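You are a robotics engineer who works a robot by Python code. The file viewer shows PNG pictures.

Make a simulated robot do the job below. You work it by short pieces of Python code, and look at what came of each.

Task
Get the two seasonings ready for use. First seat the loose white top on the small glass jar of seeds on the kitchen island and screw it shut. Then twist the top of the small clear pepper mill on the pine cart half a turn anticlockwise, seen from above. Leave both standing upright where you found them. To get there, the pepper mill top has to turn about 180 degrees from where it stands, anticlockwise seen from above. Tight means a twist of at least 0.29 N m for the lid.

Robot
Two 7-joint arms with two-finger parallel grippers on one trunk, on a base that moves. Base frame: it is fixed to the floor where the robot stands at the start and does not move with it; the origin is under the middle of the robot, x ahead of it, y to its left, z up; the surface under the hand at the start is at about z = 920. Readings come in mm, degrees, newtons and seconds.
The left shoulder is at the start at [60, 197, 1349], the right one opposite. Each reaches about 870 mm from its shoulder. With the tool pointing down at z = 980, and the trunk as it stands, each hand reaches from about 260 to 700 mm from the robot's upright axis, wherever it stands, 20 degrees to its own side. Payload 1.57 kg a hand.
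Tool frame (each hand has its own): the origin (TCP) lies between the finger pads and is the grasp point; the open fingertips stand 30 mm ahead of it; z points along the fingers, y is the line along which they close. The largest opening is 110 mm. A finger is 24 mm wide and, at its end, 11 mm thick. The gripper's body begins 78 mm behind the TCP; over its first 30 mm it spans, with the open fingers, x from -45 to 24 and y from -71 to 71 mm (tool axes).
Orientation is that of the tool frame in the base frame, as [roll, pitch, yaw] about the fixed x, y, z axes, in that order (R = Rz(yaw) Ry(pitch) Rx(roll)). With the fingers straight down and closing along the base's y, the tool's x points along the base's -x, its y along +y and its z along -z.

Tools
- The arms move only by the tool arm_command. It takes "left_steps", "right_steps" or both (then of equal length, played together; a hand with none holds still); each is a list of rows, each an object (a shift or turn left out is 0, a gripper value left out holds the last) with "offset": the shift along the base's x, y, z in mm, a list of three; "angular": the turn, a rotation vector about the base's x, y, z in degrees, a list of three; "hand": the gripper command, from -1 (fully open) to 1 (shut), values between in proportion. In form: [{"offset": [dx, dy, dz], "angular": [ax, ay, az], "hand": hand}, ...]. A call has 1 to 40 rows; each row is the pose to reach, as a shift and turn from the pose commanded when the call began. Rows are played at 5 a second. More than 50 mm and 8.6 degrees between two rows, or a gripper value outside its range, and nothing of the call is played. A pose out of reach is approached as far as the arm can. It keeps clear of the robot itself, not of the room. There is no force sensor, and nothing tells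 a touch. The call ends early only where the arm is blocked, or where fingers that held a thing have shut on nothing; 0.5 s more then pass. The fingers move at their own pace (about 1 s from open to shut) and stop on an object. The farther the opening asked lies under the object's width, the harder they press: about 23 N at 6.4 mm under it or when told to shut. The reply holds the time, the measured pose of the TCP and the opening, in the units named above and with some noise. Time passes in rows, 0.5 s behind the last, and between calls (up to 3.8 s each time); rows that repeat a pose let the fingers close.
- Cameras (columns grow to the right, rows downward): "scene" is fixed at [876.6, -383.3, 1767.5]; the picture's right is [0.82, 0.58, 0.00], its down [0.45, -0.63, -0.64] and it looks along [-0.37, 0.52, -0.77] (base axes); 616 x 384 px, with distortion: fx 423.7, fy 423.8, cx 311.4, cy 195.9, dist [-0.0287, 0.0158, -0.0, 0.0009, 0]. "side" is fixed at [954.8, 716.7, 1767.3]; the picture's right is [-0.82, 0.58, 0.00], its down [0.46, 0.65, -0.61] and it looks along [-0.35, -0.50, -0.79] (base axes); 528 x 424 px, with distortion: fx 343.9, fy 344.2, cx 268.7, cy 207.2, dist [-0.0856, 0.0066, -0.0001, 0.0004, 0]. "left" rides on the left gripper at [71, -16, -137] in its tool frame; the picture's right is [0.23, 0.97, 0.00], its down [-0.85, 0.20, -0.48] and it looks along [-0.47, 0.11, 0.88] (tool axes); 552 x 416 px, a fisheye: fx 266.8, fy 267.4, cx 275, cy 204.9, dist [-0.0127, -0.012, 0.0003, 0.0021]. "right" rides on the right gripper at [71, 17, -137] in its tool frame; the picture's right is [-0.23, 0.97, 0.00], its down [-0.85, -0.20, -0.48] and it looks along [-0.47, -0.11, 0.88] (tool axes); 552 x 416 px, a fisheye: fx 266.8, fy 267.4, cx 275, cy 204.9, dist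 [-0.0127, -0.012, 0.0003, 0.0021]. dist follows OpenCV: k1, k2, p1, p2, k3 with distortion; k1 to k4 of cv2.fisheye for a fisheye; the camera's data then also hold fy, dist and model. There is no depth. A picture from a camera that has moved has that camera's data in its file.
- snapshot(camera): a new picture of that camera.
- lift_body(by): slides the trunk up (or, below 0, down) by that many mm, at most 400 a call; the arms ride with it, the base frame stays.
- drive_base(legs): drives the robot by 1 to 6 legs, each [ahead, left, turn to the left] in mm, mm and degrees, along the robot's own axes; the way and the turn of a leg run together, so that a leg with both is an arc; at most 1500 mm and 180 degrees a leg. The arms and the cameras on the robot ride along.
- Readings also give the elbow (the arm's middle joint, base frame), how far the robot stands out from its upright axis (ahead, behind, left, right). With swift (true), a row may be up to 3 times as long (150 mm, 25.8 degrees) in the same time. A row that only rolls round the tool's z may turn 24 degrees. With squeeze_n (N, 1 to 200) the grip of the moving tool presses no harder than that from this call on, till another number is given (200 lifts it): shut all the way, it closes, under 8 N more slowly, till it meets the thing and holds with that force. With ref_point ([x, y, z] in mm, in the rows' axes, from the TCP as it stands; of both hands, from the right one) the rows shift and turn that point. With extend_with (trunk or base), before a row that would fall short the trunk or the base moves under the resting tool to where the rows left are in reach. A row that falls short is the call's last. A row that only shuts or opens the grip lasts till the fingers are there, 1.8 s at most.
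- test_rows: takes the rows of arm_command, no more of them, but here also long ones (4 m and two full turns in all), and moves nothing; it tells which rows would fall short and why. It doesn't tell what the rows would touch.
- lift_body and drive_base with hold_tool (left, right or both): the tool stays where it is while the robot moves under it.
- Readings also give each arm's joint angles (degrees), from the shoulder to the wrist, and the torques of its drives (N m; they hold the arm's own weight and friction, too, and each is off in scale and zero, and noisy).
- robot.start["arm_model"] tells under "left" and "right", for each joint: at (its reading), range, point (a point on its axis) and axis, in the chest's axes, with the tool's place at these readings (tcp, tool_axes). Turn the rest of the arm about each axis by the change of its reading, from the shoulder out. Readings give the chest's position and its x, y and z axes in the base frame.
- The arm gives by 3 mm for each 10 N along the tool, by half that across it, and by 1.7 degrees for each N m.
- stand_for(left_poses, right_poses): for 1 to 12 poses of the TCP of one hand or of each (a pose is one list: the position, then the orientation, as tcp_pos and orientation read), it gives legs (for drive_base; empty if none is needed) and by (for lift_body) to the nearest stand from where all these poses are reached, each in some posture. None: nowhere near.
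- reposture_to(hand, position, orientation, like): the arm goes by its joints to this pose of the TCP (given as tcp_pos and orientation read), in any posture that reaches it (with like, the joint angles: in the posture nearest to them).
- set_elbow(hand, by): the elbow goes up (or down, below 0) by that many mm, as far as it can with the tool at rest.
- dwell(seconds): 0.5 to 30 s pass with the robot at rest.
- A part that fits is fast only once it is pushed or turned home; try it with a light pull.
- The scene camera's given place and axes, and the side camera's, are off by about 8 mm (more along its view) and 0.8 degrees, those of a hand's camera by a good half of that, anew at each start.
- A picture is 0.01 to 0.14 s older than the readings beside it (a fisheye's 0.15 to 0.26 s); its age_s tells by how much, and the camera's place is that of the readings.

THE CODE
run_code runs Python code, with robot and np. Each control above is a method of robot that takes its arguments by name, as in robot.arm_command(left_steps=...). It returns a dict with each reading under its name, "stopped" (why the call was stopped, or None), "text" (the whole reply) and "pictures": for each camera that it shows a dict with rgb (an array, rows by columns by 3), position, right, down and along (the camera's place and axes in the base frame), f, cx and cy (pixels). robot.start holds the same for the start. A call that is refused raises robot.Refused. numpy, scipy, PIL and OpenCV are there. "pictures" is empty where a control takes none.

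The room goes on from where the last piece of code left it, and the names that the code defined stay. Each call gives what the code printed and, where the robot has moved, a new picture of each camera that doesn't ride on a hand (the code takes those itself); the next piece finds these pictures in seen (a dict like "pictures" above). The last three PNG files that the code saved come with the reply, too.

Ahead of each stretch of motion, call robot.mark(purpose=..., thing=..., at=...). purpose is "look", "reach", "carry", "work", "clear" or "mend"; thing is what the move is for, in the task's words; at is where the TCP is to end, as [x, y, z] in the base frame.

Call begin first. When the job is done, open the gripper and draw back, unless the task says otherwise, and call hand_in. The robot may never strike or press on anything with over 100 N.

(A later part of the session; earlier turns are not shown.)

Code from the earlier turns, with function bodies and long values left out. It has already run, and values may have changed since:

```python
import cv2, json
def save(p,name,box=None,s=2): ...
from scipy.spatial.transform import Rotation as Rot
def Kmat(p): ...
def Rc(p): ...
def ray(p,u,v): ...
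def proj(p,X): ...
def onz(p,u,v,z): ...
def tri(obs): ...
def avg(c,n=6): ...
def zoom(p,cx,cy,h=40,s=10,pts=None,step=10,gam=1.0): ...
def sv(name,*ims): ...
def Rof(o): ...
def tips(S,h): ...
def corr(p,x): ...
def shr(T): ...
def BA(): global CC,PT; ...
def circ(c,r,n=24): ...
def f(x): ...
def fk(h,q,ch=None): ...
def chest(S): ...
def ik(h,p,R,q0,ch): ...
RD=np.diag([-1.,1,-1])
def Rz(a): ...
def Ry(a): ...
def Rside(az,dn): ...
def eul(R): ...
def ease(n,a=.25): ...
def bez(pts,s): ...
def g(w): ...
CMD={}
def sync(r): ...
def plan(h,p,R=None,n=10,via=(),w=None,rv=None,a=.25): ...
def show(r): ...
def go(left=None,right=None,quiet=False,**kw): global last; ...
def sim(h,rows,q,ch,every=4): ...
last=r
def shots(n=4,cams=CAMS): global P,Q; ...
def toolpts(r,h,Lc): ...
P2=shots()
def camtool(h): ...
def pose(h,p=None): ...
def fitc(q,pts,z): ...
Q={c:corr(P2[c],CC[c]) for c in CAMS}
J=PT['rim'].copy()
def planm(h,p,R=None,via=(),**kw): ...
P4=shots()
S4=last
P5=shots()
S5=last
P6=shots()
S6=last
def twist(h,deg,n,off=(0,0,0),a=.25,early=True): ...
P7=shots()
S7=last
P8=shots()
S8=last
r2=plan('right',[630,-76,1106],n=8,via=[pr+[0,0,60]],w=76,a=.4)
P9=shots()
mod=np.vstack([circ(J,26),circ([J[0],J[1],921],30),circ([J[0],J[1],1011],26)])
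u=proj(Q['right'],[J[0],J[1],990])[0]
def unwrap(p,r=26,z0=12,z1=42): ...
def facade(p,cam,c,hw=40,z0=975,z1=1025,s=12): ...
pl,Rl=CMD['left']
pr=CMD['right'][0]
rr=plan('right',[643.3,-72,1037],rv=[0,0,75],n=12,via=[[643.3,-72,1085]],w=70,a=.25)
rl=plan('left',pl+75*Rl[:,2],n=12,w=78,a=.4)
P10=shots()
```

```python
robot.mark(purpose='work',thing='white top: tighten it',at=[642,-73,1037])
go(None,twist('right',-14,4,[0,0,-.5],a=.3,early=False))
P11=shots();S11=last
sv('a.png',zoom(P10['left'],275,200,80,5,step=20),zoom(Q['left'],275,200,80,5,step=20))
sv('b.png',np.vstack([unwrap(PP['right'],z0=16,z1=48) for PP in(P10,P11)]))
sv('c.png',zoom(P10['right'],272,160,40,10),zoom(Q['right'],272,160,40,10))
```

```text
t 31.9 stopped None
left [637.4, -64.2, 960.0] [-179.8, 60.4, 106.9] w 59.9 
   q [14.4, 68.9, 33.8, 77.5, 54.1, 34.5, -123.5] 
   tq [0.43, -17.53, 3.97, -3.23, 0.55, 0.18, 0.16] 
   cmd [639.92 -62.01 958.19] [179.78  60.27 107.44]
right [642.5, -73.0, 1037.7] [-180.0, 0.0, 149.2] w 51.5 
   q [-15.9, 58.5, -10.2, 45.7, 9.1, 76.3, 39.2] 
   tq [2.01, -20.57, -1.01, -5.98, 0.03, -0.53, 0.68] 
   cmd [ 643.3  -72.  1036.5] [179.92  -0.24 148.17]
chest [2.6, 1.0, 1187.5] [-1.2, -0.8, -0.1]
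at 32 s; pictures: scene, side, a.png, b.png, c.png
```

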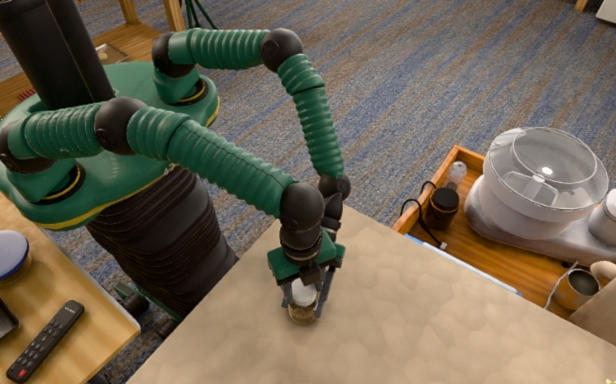

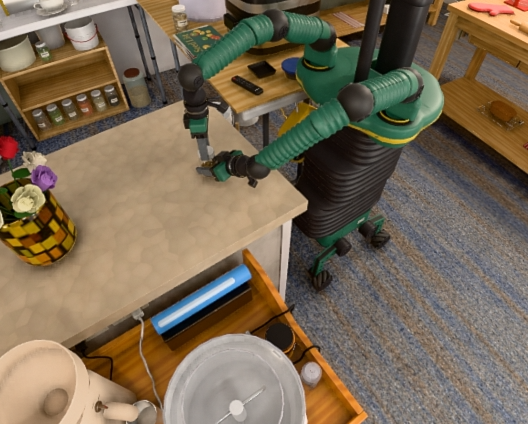

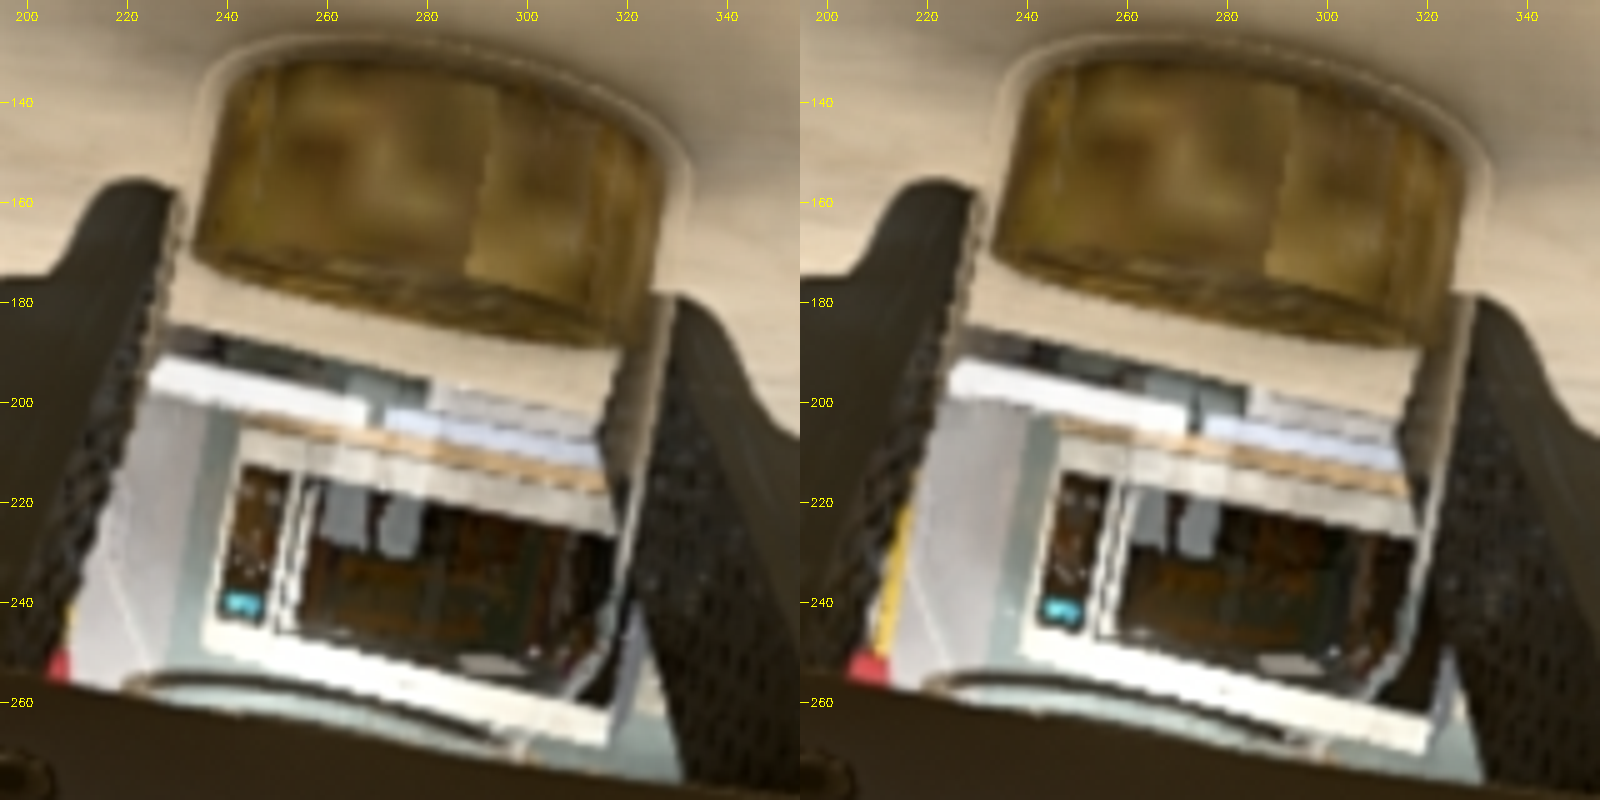

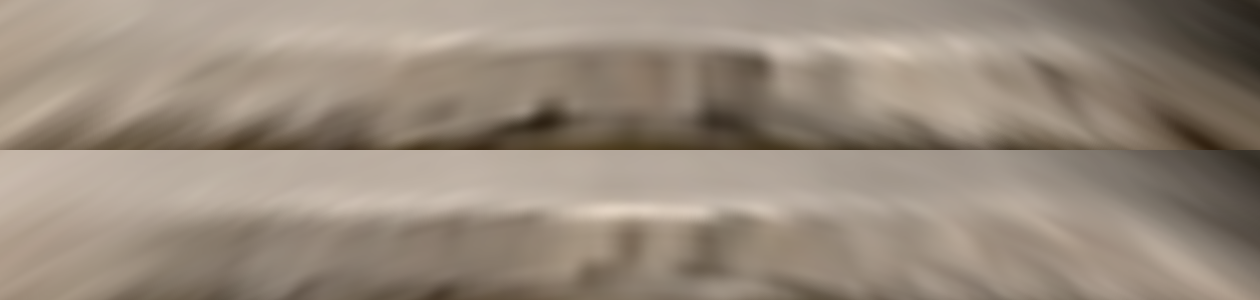

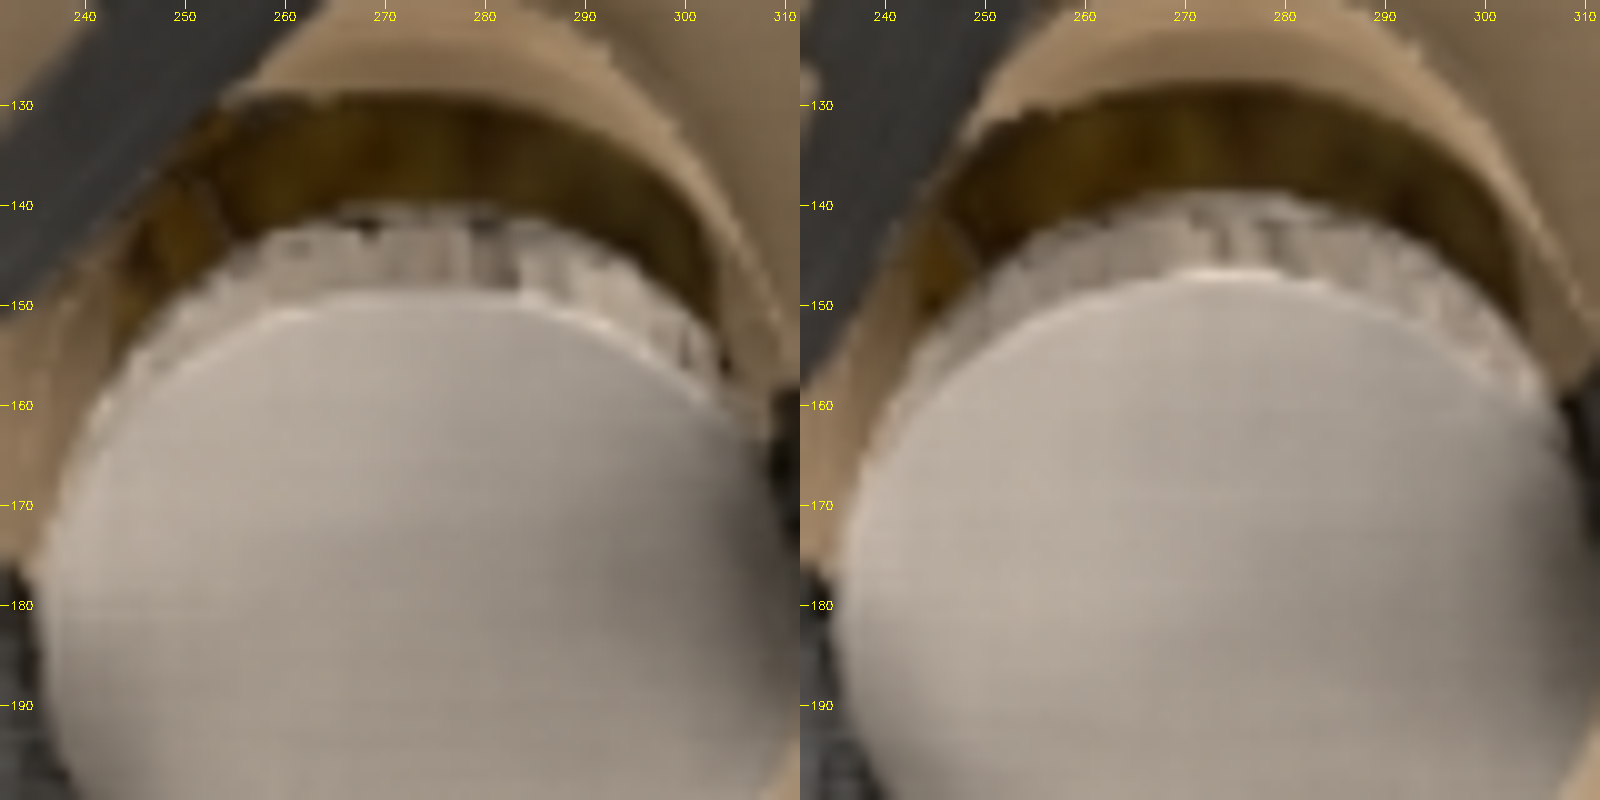

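```python
robot.mark(purpose='clear',thing='small glass jar of seeds, now shut',at=[590,-70,1120])
pl,Rl=CMD['left'];pr=CMD['right'][0]
RL=Rside(-50,30)
rr=[{'hand':g(80)},{'offset':[0,0,2],'hand':g(80)}]
r2=plan('right',[590,-70,1118],n=12,via=[pr+[0,0,75]],w=80,a=.3)
for d in r2: d['offset'][2]+=2
rr+=r2
rl=[{'hand':g(84)},{'hand':g(84)}]+plan('left',[565,135,1020],RL,n=12,via=[pl-110*Rl[:,2]],w=84,a=.35)
print(robot.test_rows(left_steps=rl,right_steps=rr)['text'])
go(rl,rr)
P12=shots();S12=last
mod=np.vstack([circ([J[0],J[1],921],30),circ([J[0],J[1],1016],26)])
sv('b.png',zoom(Q['side'],205,160,25,12,proj(Q['side'],mod)),zoom(Q['scene'],303,300,30,10,proj(Q['scene'],mod)))
```

```text
every row is in reach
t 35.8 stopped None
left [561.8, 134.3, 1022.0] [-179.7, 60.0, 130.4] w 83.6 
   q [57.6, 53.2, 51.9, 118.2, 77.5, 19.0, -150.7] 
   tq [0.12, -12.91, 5.57, -2.26, 0.12, 1.11, -0.04] 
   cmd [ 565.  135. 1020.] [-180.   60.  130.]
right [588.9, -71.2, 1120.7] [-180.0, -0.2, 148.2] w 80.4 
   q [-19.2, 41.5, -11.1, 61.6, 7.7, 77.5, 41.1] 
   tq [0.31, -17.63, -1.0, -6.13, 0.04, 0.13, -0.1] 
   cmd [ 590.  -70. 1120.] [179.92  -0.24 148.17]
chest [3.5, 1.5, 1188.2] [-1.2, -0.8, -0.1]
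at 36 s; pictures: scene, side, b.png
```

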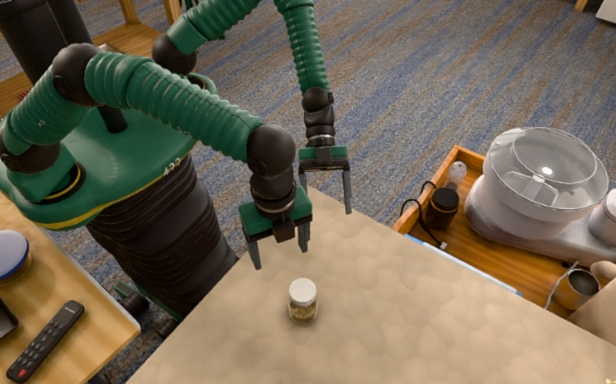

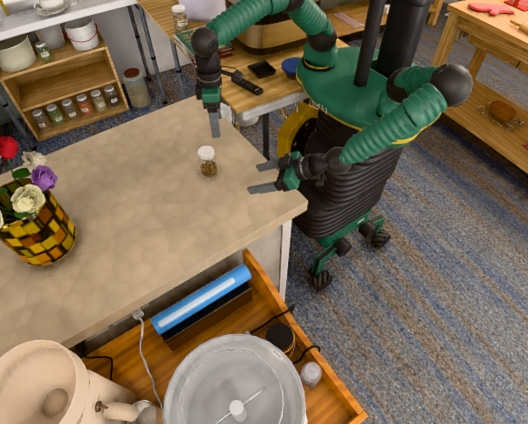

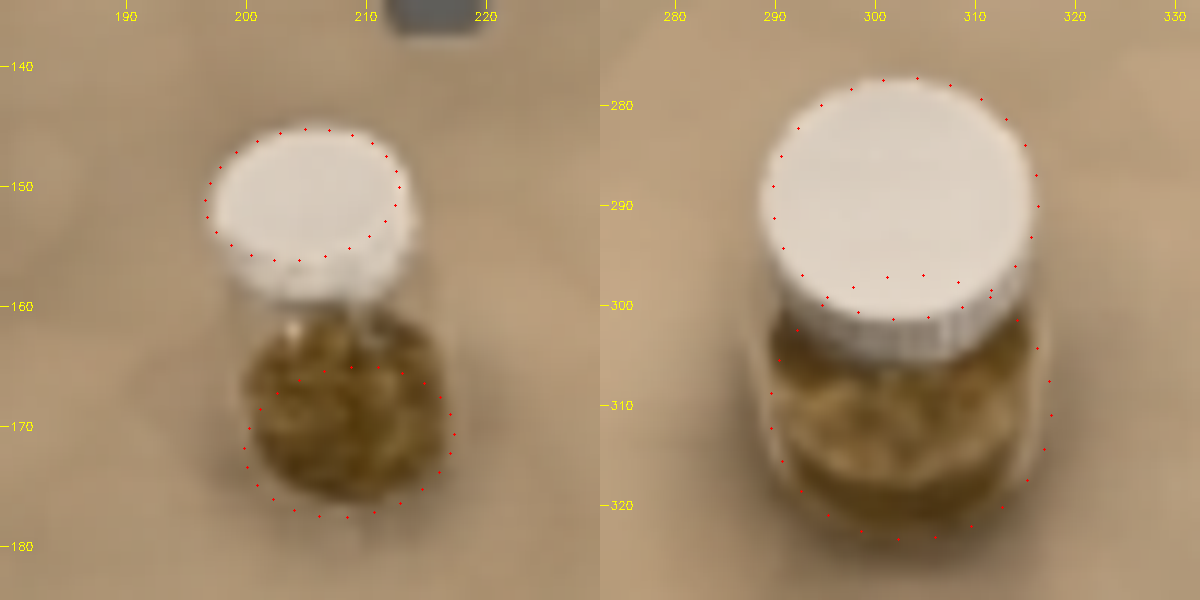

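```python
M=PT['mill'].copy();c,A=chest(last);keep=[x.copy() for x in CMD['left']]
for bx,by in[(80,540),(80,620),(100,680)]:
  for az in(-50,-60):
    d=np.array([bx,by,0]);ch=(c+d,A);R_=Rside(az,30);print(bx,by,az)
    CMD['left']=[keep[0]+d,keep[1]]
    q=sim('left',plan('left',np.array([M[0],M[1],765])-10*R_[:,2],R_,10),last['left_joint angles'],ch,5)
    print('  up',*ik('left',np.array([M[0]-35,M[1],865])-10*R_[:,2],R_,q,ch))
    q,e=ik('right',[M[0]-35,M[1],945],Rz(-32)@RD,last['right_joint angles'],ch);print('  right',q,e)
CMD['left']=keep
save(Q['left'],'a.png',s=1.5);save(Q['right'],'b.png',s=1.5)
```

```text
80 540 -50
0 [  56.35   55.37   50.91  116.32   77.09   18.69 -151.43] 0.0 elbow [ 312.74  945.81 1346.94]
5 [  43.89   83.66   45.51   93.44   77.82   15.17 -165.58] 0.0 elbow [ 383.11  935.34 1198.37]
9 [  30.74   96.53   38.01   70.15   71.95   23.39 -156.91] 0.0 elbow [ 414.76  874.94 1125.68]
  up [  47.7    88.98   54.19   95.53   73.83    5.89 -167.47] 0.02263860023482218
  right [-27.    83.45  -9.58  13.43   9.59  82.99  56.75] 2.0794368493241384
80 540 -60
0 [  56.06   55.16   50.5   116.11   76.43   19.18 -150.75] 0.0 elbow [ 313.39  944.63 1347.77]
5 [  37.45   79.6    36.96   87.73   65.68   26.11 -149.82] 0.0 elbow [ 400.69  909.62 1216.95]
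9 [  23.74   96.12   28.66   57.96   58.44   37.76 -139.16] 0.0 elbow [ 427.62  845.01 1124.72]
  up [  34.24   78.08   35.49   86.51   62.82   28.68 -145.92] 0.009084230036028845
  right [-27.    83.45  -9.58  13.43   9.59  82.99  56.75] 2.0794368493241384
80 620 -50
0 [  56.35   55.59   51.27  116.45   77.61   18.23 -151.97] 0.0 elbow [ 313.16 1026.14 1346.04]
5 [  49.04   99.67   63.73   94.66   69.39   -5.13 -172.  ] 0.0 elbow [ 364.07 1026.01 1121.13]
9 [  30.02  105.87   54.77   70.54   69.07    8.18 -165.86] 0.0 elbow [ 409.41  939.14 1084.14]
  up [  46.23  106.68   71.2    95.86   52.63  -14.67 -159.9 ] 0.01658088141060279
  right [-22.73  66.7   -9.46  47.4    9.49  66.43  47.13] 0.006619697998975992
80 620 -60
0 [  56.05   55.37   50.86  116.23   76.93   18.73 -151.26] 0.0 elbow [ 313.82 1024.93 1346.92]
5 [  35.21   82.19   42.27   89.43   72.18   18.97 -156.93] 0.0 elbow [ 409.24  977.62 1204.96]
9 [  17.24   96.92   33.03   59.86   64.61   29.88 -143.53] 0.0 elbow [ 437.91  889.43 1121.85]
  up [  30.06   82.16   43.68   87.92   70.05   17.61 -153.58] 0.012702017680062188
  right [-22.73  66.7   -9.46  47.4    9.49  66.43  47.13] 0.006619697998975992
100 680 -50
0 [  56.45   55.77   51.62  116.65   78.1    17.84 -152.54] 0.0 elbow [ 333.12 1086.7  1345.34]
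5 [   5.02   68.29    9.66   97.73  122.51   44.44 -172.  ] 0.0 elbow [ 462.08  898.05 1271.25]
9 [  -4.51   87.27   10.34   74.1   127.14   40.01 -170.56] 0.0 elbow [ 471.61  846.68 1168.78]
  up [  -8.45   66.54    5.39   98.53  135.07   45.56 -172.  ] 0.007720419307486823
  right [-18.89  57.81  -9.48  65.38   9.53  57.49  40.65] 0.0029973897733198834
100 680 -60
0 [  56.15   55.54   51.2   116.44   77.4    18.34 -151.8 ] 0.0 elbow [ 333.78 1085.47 1346.25]
5 [  38.27   88.78   52.2    93.01   78.61    7.93 -170.4 ] 0.0 elbow [ 422.65 1048.23 1173.63]
9 [  15.99   98.72   40.84   65.36   70.64   20.68 -154.15] 0.0 elbow [ 458.73  938.71 1115.2 ]
  up [  34.32   95.54   61.38   91.8    62.06   -1.87 -159.01] 0.02145672320904879
  right [-18.89  57.81  -9.48  65.38   9.53  57.49  40.65] 0.0029973897733198834
at 36 s; pictures: a.png, b.png
```

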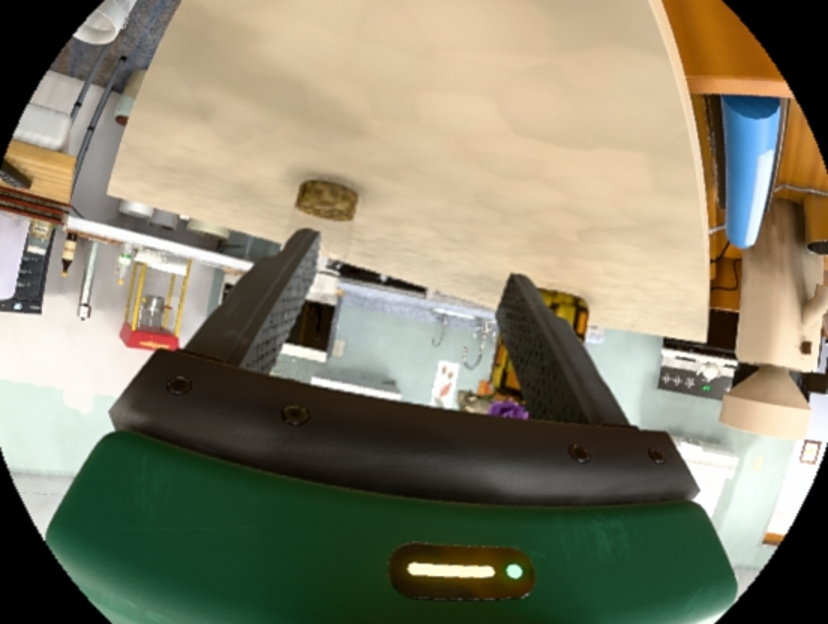

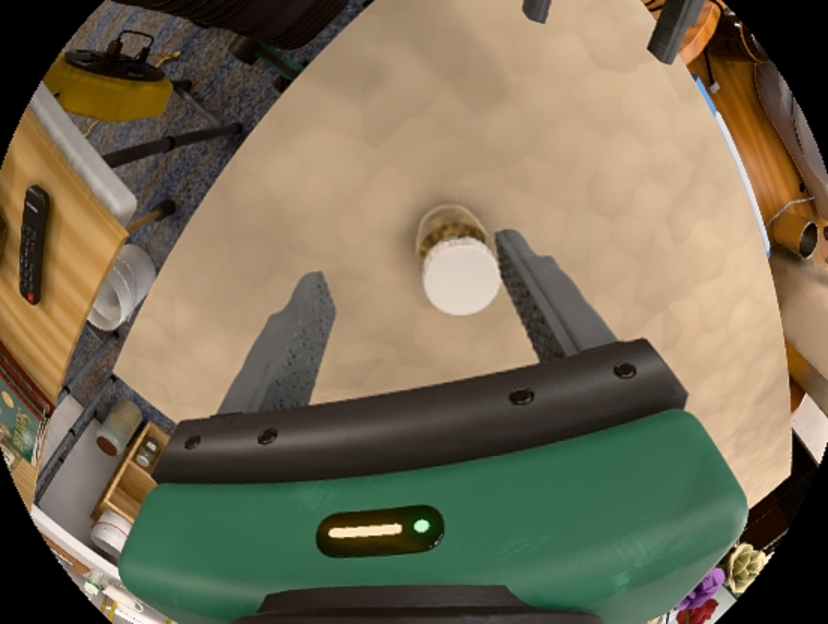

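```python
robot.mark(purpose='reach',thing='small clear pepper mill on the pine cart',at=[643,744,1021])
r=robot.drive_base(legs=[[80,610,0]]);last=r;sync(r);show(r);print(r['text'][:300])
P13=shots();S13=last
save(Q['left'],'a.png');save(Q['right'],'b.png')
print(proj(Q['left'],M),proj(Q['right'],M))
```

```text
t 39.4 stopped None
left [641.7, 731.0, 1022.4] [-179.9, 59.9, 129.9] w 83.6 
   q [57.5, 53.2, 52.2, 118.3, 77.9, 18.6, -151.1] 
   tq [1.12, -12.73, 5.33, -2.45, 0.15, 1.05, -0.07] 
   cmd [ 641.7  731.  1022.4] [-179.9   59.9  129.9]
right [667.7, 525.2, 1120.5] [179.9, -0.3, 147.9] w 80.4 
   q [-19.0, 41.4, -11.1, 61.9, 7.7, 77.3, 40.8] 
   tq [-0.55, -17.66, -0.17, -5.96, -0.03, 0.06, 0.0] 
   cmd [ 667.7  525.2 1120.5] [179.9  -0.3 147.9]
chest [83.2, 603.4, 1187.8] [78.0, 601.5, 0.1]
t: 39.4
left_tcp_pos: [641.7, 731.0, 1022.4]
left_orientation: [-179.9, 59.9, 129.9]
left_gripper_width: 83.6
left_joint angles: [57.5, 53.2, 52.2, 118.3, 77.9, 18.6, -151.1]
left_joint torques: [1.12, -12.73, 5.33, -2.45, 0.15, 1.05, -0.07]
left_elbow: [303.0, 1004.7, 1357.2]
right_tcp_pos: [667.7,
[[290.82  61.59]] [[345.22 111.45]]
at 39 s; pictures: scene, side, a.png, b.png
```

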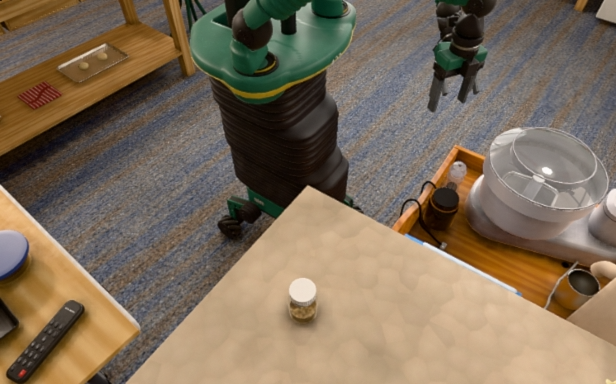

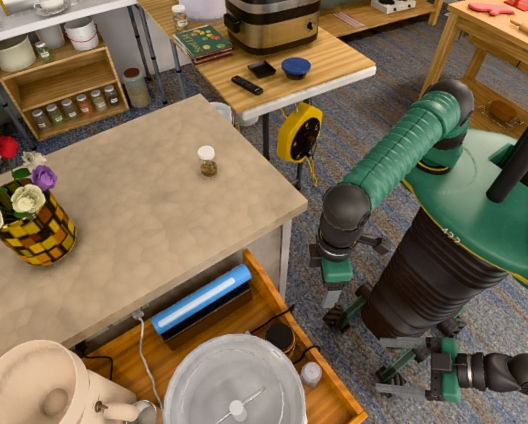

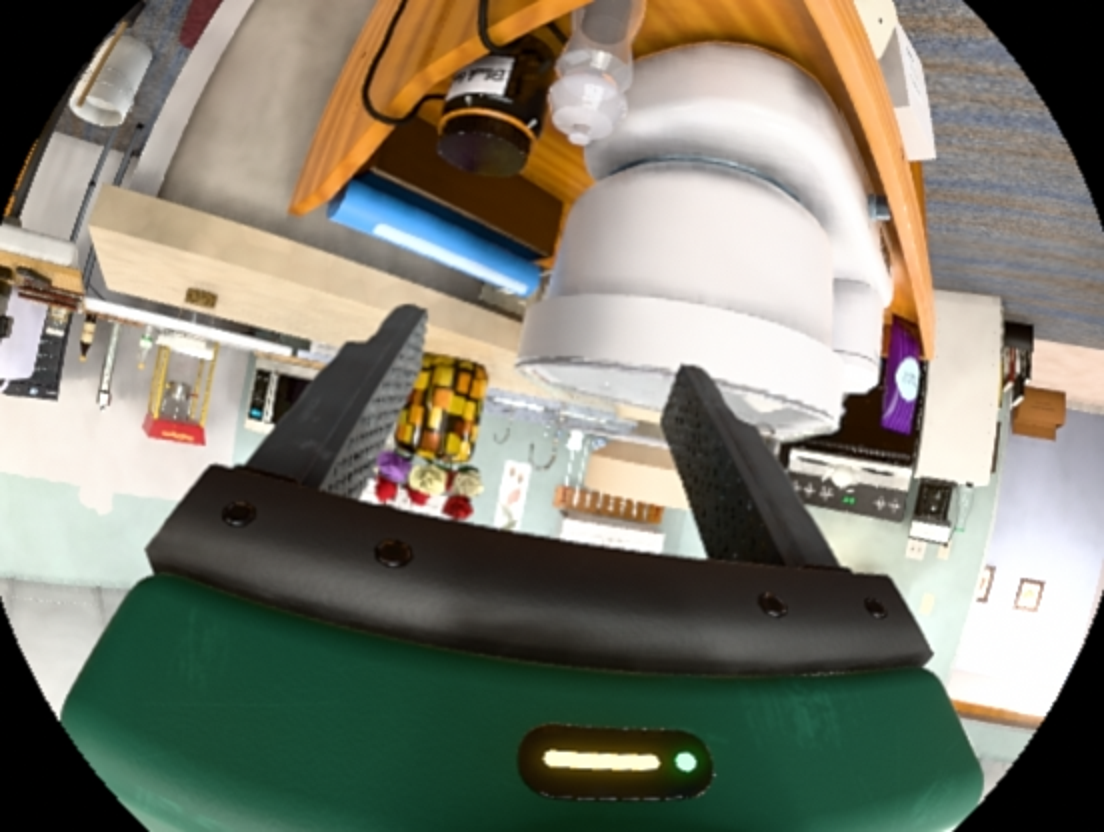

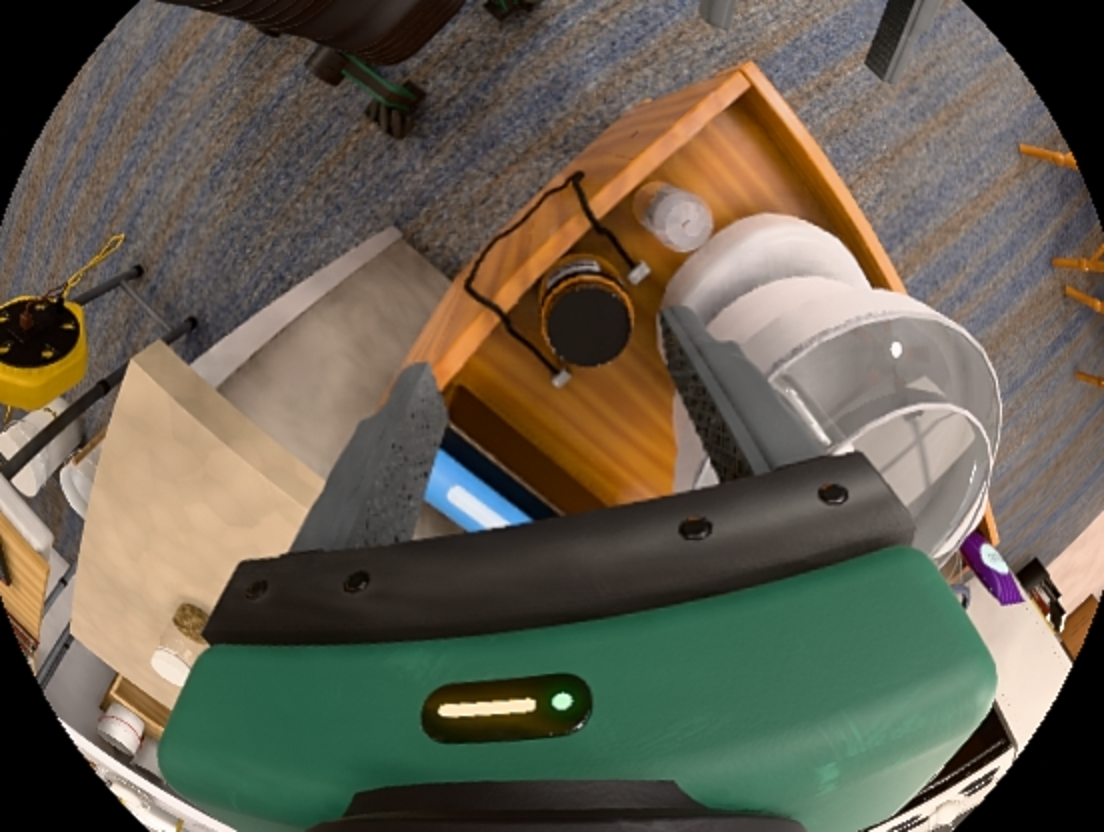

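```python
sv('a.png',zoom(Q['left'],295,45,45,9,proj(Q['left'],[M])),zoom(Q['right'],335,110,45,9,proj(Q['right'],[M])))
sv('b.png',facade(P13['left'],'left',M,hw=60,z0=660,z1=870,s=5))
for c_,uv in(('right',(376,31)),): print('corner',onz(Q[c_],*uv,752))
print('wall',[onz(Q['right'],*uv,752) for uv in[(325,76),(330,81),(350,53),(354,59)]])
print('mixer base',[onz(Q['right'],*uv,745) for uv in[(332,148),(342,130),(360,115),(385,107)]])
uv=proj(Q['side'],np.vstack([tips(last,'left'),tips(last,'right')]));uv2=proj(Q['scene'],np.vstack([tips(last,'left'),tips(last,'right')]))
sv('c.png',zoom(Q['side'],355,345,55,7,uv),zoom(Q['scene'],455,90,35,11,uv2))
```

```text
corner [682.68 783.03 752.  ]
wall [array([685.37, 641.11, 752.  ]), array([698.77, 641.64, 752.  ]), array([683.5 , 709.22, 752.  ]), array([697.16, 707.2 , 752.  ])]
mixer base [array([803.84, 554.84, 745.  ]), array([789.3 , 594.79, 745.  ]), array([790.76, 643.17, 745.  ]), array([813.12, 695.81, 745.  ])]
at 39 s; pictures: a.png, b.png, c.png
```

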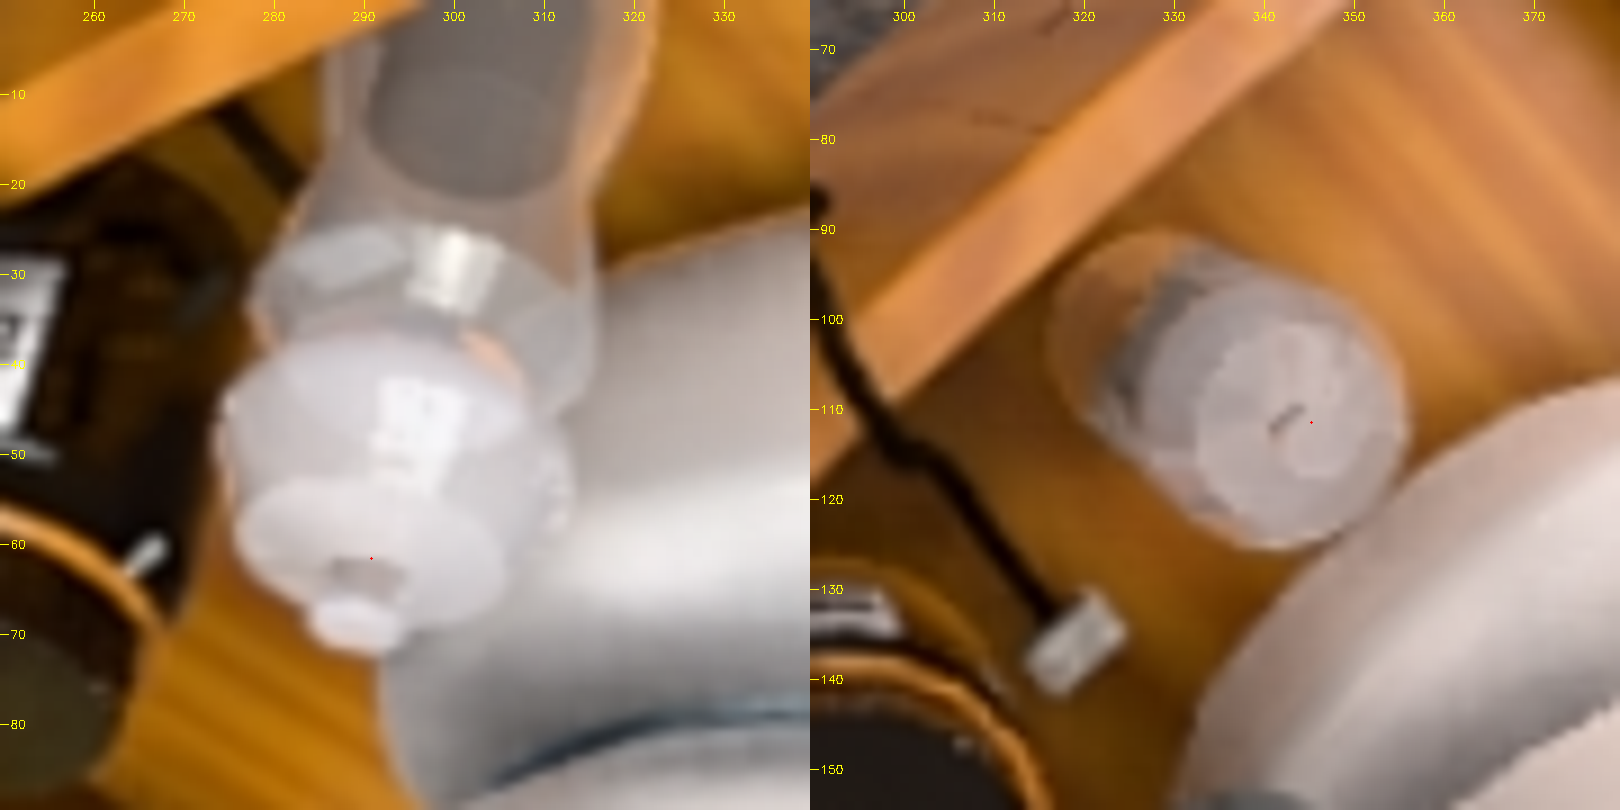

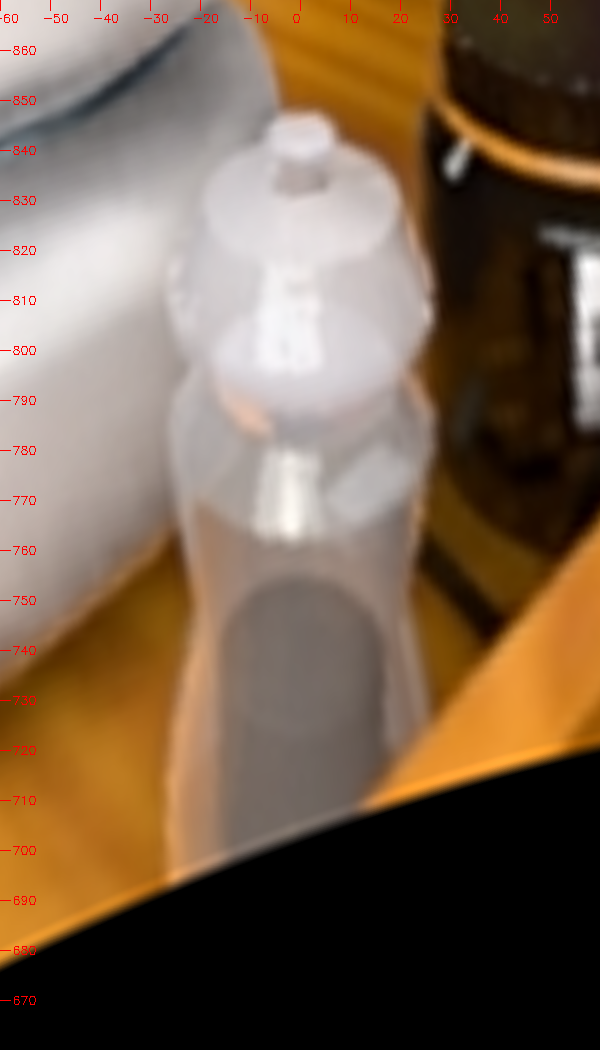

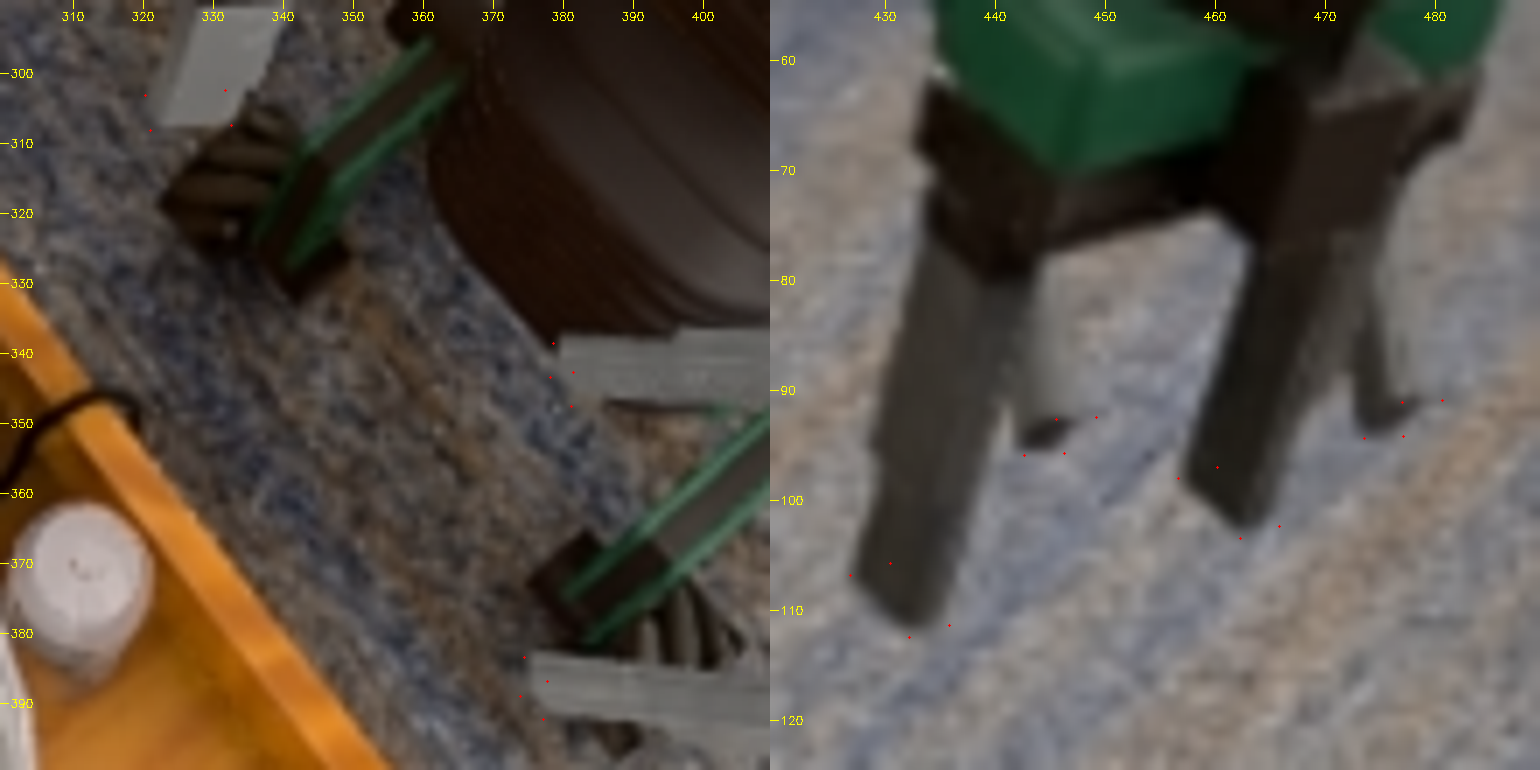

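```python
print('knob',tri([(Q['left'],289,69),(Q['right'],346,113.5)]),'topface',tri([(Q['left'],290.7,61),(Q['right'],343.3,111.8)]))
def box(x,y,z,st=4):
    gs=[np.linspace(a,b,max(2,int(abs(b-a)/st)+1)) for a,b in(x,y,z)];return np.array(np.meshgrid(*gs)).reshape(3,-1).T
def gmodel(h,w):
    s=-1 if h=='left' else 1;w=w/2
    return {'fing':np.vstack([b*[1,k,1] for k in(-1,1) for b in(box((-12,12),(w,w+11),(0,30),2),box((-12,12),(w,w+17),(-78,0),3))]),
     'body':np.vstack([box((-24,24),(-68,68),(-120,-78)),box((-45,-24),(-18,18),(-125,-82))]),
     'cam':np.vstack([box((62,97),(s*2,s*36),(-172,-128)),box((30,75),(0,s*25),(-170,-150))]),
     'wrist':box((-42,42),(-42,42),(-285,-120),10)}
def dbox(X,lo,hi): 
    q=np.maximum(np.array(lo)-X,X-np.array(hi));return np.linalg.norm(np.maximum(q,0),axis=1)+np.minimum(q.max(1),0)
def dcyl(X,c,r,z0,z1):
    q=np.c_[np.linalg.norm(X[:,:2]-c,axis=1)-r,np.maximum(z0-X[:,2],X[:,2]-z1)];return np.linalg.norm(np.maximum(q,0),axis=1)+np.minimum(q.max(1),0)
OB={'wall':lambda X:dbox(X,[679,270,0],[698,785,752]),'side':lambda X:dbox(X,[679,767,0],[1400,786,752]),
'mixbase':lambda X:dcyl(X,[935,617],147,700,762),'bowl_lo':lambda X:dcyl(X,[947,591],128,760,930),'bowl':lambda X:dcyl(X,[947.6,591],149,922,985),'guard':lambda X:dcyl(X,[947.6,591],120,985,1020),
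'dark':lambda X:dcyl(X,[752,491],48,700,812),'cable':lambda X:dbox(X,[665,552,700],[712,568,772])}
def clear(h,p,R,w):
    G=gmodel(h,w);return {k:min((round(float(f(v@R.T+p).min()),1),n) for n,v in G.items()) for k,f in OB.items()}
ch=chest(last)
for az,dn in[(-62,30),(-60,22),(-55,22),(-55,18),(-50,18),(-45,15)]:
    R_=Rside(az,dn);p=np.array([M[0],M[1],770])-10*R_[:,2]
    print(az,dn,clear('left',p,R_,70))
    q=sim('left',plan('left',p,R_,10),last['left_joint angles'],ch,5)
    print('  up',*ik('left',p+[-35,0,100],R_,q,ch), robot.test_rows(left_steps=plan('left',p,R_,10))['text'])
```

```text
knob (array([740.77, 614.87, 841.62]), array([0.59, 0.59])) topface (array([739.97, 614.76, 828.55]), array([1.17, 1.17]))
-62 30 {'wall': (3.7, 'fing'), 'side': (20.1, 'cam'), 'mixbase': (-0.6, 'fing'), 'bowl_lo': (29.7, 'fing'), 'bowl': (107.2, 'body'), 'guard': (171.2, 'wrist'), 'dark': (45.4, 'fing'), 'cable': (6.6, 'fing')}
0 [  56.52   55.02   51.71  117.2    77.93   18.12 -151.99] 0.0 elbow [ 312.86 1006.09 1348.86]
5 [  34.83   80.12   39.64   88.96   69.06   22.41 -152.67] 0.0 elbow [ 410.03  957.26 1215.09]
9 [  18.17   95.84   30.49   58.58   61.19   34.08 -139.87] 0.0 elbow [ 438.02  876.57 1126.64]
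  up [  29.3    78.92   38.8    86.79   66.17   23.86 -147.71] 0.010069598524489227 every row is in reach
-60 22 {'wall': (5.3, 'fing'), 'side': (24.3, 'cam'), 'mixbase': (-0.5, 'fing'), 'bowl_lo': (30.3, 'fing'), 'bowl': (121.2, 'body'), 'guard': (186.8, 'body'), 'dark': (44.1, 'fing'), 'cable': (6.0, 'fing')}
0 [  56.74   55.31   51.9   117.26   78.22   18.06 -152.48] 0.0 elbow [ 312.53 1007.34 1347.59]
5 [  38.39   84.83   42.58   88.81   71.39   24.03 -159.51] 0.0 elbow [ 401.33  973.18 1190.67]
9 [  21.82  101.99   35.46   56.16   63.5    38.04 -147.71] 0.0 elbow [ 425.94  889.93 1095.85]
  up [  34.98   86.53   43.99   86.65   69.58   25.87 -158.67] 0.011491999948775165 every row is in reach
-55 22 {'wall': (6.6, 'fing'), 'side': (31.3, 'wrist'), 'mixbase': (0.5, 'fing'), 'bowl_lo': (31.6, 'fing'), 'bowl': (126.1, 'body'), 'guard': (190.0, 'body'), 'dark': (40.4, 'fing'), 'cable': (5.2, 'fing')}
0 [  56.89   55.43   52.12  117.37   78.6    17.8  -152.89] 0.0 elbow [ 312.19 1007.99 1347.1 ]
5 [  41.47   87.14   46.58   91.74   78.68   18.92 -169.05] 0.0 elbow [ 392.57  985.4  1179.86]
9 [  25.3   102.19   39.69   62.91   70.63   31.38 -157.66] 0.0 elbow [ 420.79  905.2  1096.37]
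  up [  41.54   92.77   53.07   91.33   76.24   15.   -172.  ] 0.02107523609875719 every row is in reach
-55 18 {'wall': (6.8, 'fing'), 'side': (22.3, 'wrist'), 'mixbase': (0.2, 'fing'), 'bowl_lo': (31.8, 'fing'), 'bowl': (132.4, 'body'), 'guard': (196.6, 'body'), 'dark': (40.7, 'fing'), 'cable': (5.4, 'fing')}
0 [  56.98   55.56   52.18  117.37   78.67   17.82 -153.08] 0.0 elbow [ 312.08 1008.49 1346.55]
5 [  42.07   88.81   46.46   90.93   78.14   21.53 -170.01] 0.0 elbow [ 390.27  987.81 1170.73]
9 [  25.62  105.28   40.39   59.78   69.84   35.78 -158.51] 0.0 elbow [ 415.52  904.17 1080.74]
  up [  42.59   95.81   53.24   89.87   73.35   18.81 -172.  ] 0.019690753571398146 every row is in reach
-50 18 {'wall': (7.9, 'fing'), 'side': (24.1, 'wrist'), 'mixbase': (1.7, 'fing'), 'bowl_lo': (33.7, 'fing'), 'bowl': (136.2, 'body'), 'guard': (199.8, 'body'), 'dark': (37.3, 'fing'), 'cable': (6.8, 'fing')}
0 [  57.13   55.68   52.4   117.49   79.07   17.55 -153.52] 0.0 elbow [ 311.74 1009.16 1346.04]
5 [  15.48   73.33   12.36   93.72  112.75   51.22 -172.  ] 0.0 elbow [ 440.19  873.   1244.57]
9 [   9.6    95.78   13.52   65.68  111.21   52.11 -167.78] 0.0 elbow [ 444.31  841.03 1123.01]
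  up [   4.56   73.66    4.85   94.11  123.32   61.17 -172.  ] 0.012949291742363875 every row is in reach
-45 15 {'wall': (8.6, 'fing'), 'side': (25.4, 'wrist'), 'mixbase': (3.5, 'fing'), 'bowl_lo': (36.2, 'fing'), 'bowl': (143.2, 'fing'), 'guard': (207.9, 'body'), 'dark': (34.5, 'fing'), 'cable': (8.3, 'fing')}
0 [  57.35   55.91   52.67  117.6    79.56   17.29 -154.13] 0.0 elbow [ 311.3  1010.21 1345.09]
5 [   7.52   72.96    3.58   95.66  123.05   60.13 -172.  ] 0.0 elbow [ 446.7   836.23 1245.81]
9 [   2.8    95.81    5.39   68.18  127.47   60.72 -170.44] 0.0 elbow [ 446.79  809.83 1122.02]
  up [  -3.39   74.81   -2.44   96.53  135.75   70.32 -172.  ] 0.008827141304091683 every row is in reach
at 39 s; pictures: scene, side
```

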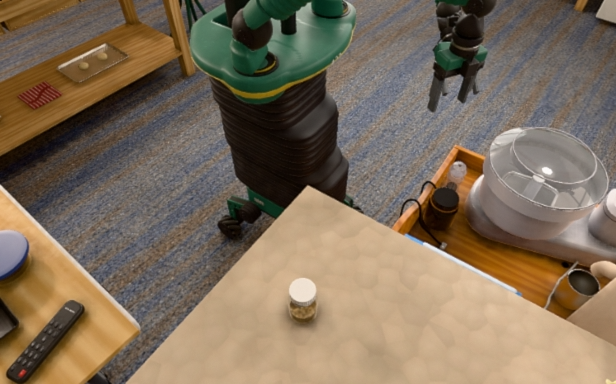

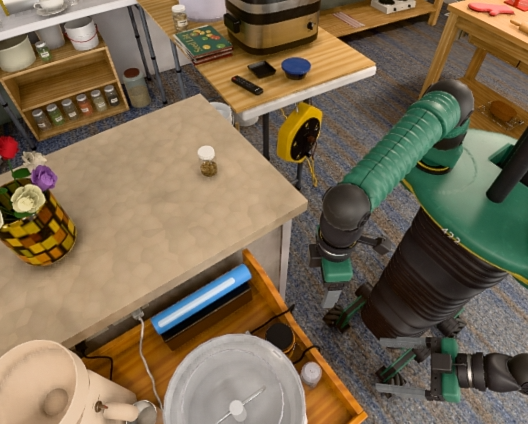

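```python
def ony(q,u,v,y): o,d=ray(q,u,v);return o+d*(y-o[1])/d[1]
for uv in[(463.5,208),(465,200),(469,191),(474,183),(480,176),(483,172),(483,163),(489,150)]: print(uv,ony(Q['scene'],*uv,590),ony(Q['scene'],*uv,625))
M=np.array([740.2,615.3,829])
RL=Rside(-57,21);pL=np.array([M[0],M[1],772])-13*RL[:,2]
print(clear('left',pL,RL,68))
F=gmodel('left',68)['fing'][::7]@RL.T+pL
sv('a.png',zoom(Q['scene'],460,180,40,8,proj(Q['scene'],F)),zoom(Q['right'],335,100,64,5,proj(Q['right'],F)))
preL=pL-70*RL[:,2]+[0,0,12]
rl=plan('left',preL,RL,n=9,via=[[660,715,880]],w=70,a=.35)
for d in rl:
    cl=clear('left',CMD['left'][0]+d['offset'],Rot.from_rotvec(d['angular'],degrees=True).as_matrix()@CMD['left'][1],84);print(min((v,k) for k,v in cl.items()))
print(preL)
```

```text
(463.5, 208) [804.09 590.   693.91] [801.59 625.   655.21]
(465, 200) [798.22 590.   730.85] [795.51 625.   693.48]
(469, 191) [798.14 590.   774.97] [795.44 625.   739.18]
(474, 183) [801.89 590.   814.83] [799.32 625.   780.48]
(480, 176) [809.18 590.   850.76] [806.87 625.   817.71]
(483, 172) [812.13 590.   869.89] [809.92 625.   837.52]
(483, 163) [801.88 590.   901.39] [799.3  625.   870.15]
(489, 150) [802.25 590.   953.21] [799.69 625.   923.84]
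{'wall': (8.4, 'fing'), 'side': (30.9, 'wrist'), 'mixbase': (2.6, 'fing'), 'bowl_lo': (33.3, 'fing'), 'bowl': (124.4, 'body'), 'guard': (189.2, 'body'), 'dark': (43.4, 'fing'), 'cable': (7.2, 'fing')}
((138.5, 'fing'), 'bowl')
((131.7, 'fing'), 'bowl')
((123.2, 'fing'), 'bowl')
((111.5, 'fing'), 'bowl')
((106.5, 'fing'), 'bowl')
((78.4, 'fing'), 'wall')
((55.8, 'fing'), 'wall')
((43.7, 'fing'), 'wall')
((39.9, 'fing'), 'wall')
[698.   680.29 813.74]
at 39 s; pictures: a.png
```

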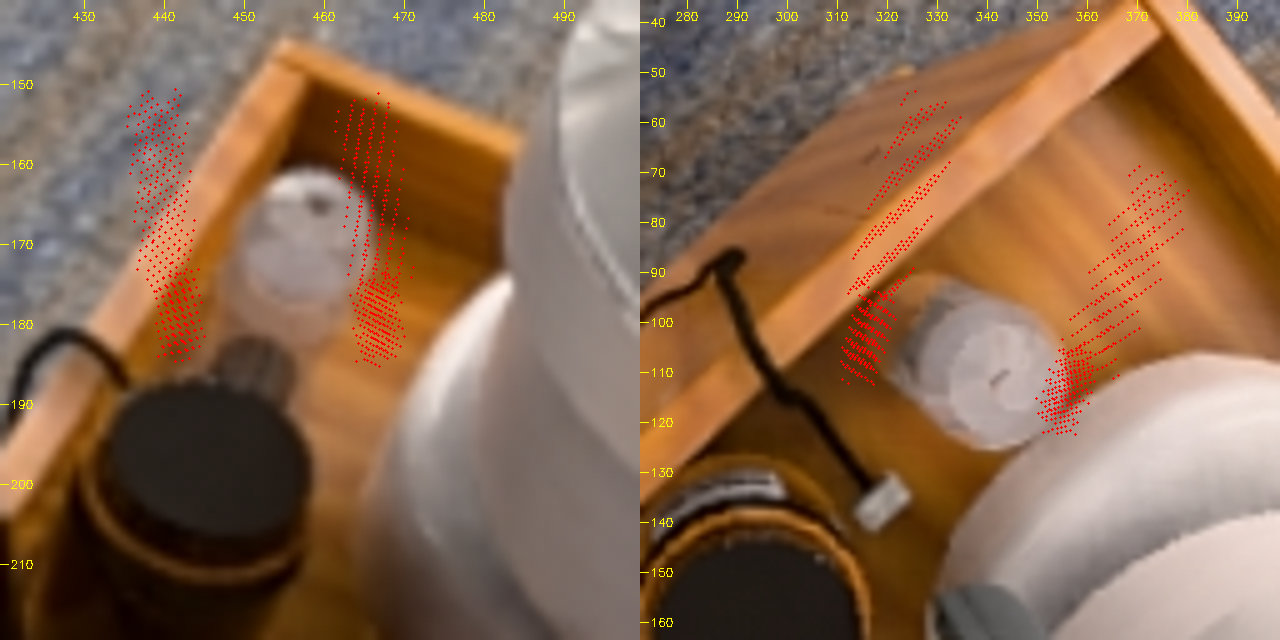

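```python
OB['mixbase']=lambda X:dcyl(X,[940,605],145,700,775)
robot.mark(purpose='reach',thing='body of the small clear pepper mill',at=pL.tolist())
print(robot.test_rows(left_steps=rl)['text'])
go(rl,None)
P14=shots(8);S14=last
t,R=pose('left');print(t,eul(R))
save(Q['left'],'a.png')
sv('b.png',facade(P14['left'],'left',M,hw=70,z0=690,z1=860,s=7))
sv('c.png',zoom(Q['right'],335,85,80,5,proj(Q['right'],tips(last,'left'))))
```

```text
every row is in reach
t 41.6 stopped None
left [698.1, 683.7, 814.5] [-179.7, 68.9, 123.1] w 70.1 
   q [38.5, 93.7, 38.9, 79.4, 65.8, 32.9, -159.4] 
   tq [0.91, -16.84, 6.32, -0.03, 0.33, 1.15, -0.11] 
   cmd [698.   680.29 813.74] [180.  69. 123.]
right [668.1, 529.0, 1120.1] [179.9, -0.2, 148.0] w 80.4 
   q [-19.3, 41.5, -11.1, 61.8, 7.6, 77.4, 41.1] 
   tq [0.37, -17.57, -0.51, -6.15, 0.04, 0.11, -0.02] 
   cmd [ 667.7  525.2 1120.5] [179.9  -0.3 147.9]
chest [83.1, 604.5, 1187.7] [78.1, 601.7, 0.1]
[697.3  685.3  813.88] [-179.29   68.8   123.57]
at 42 s; pictures: scene, side, a.png, b.png, c.png
```

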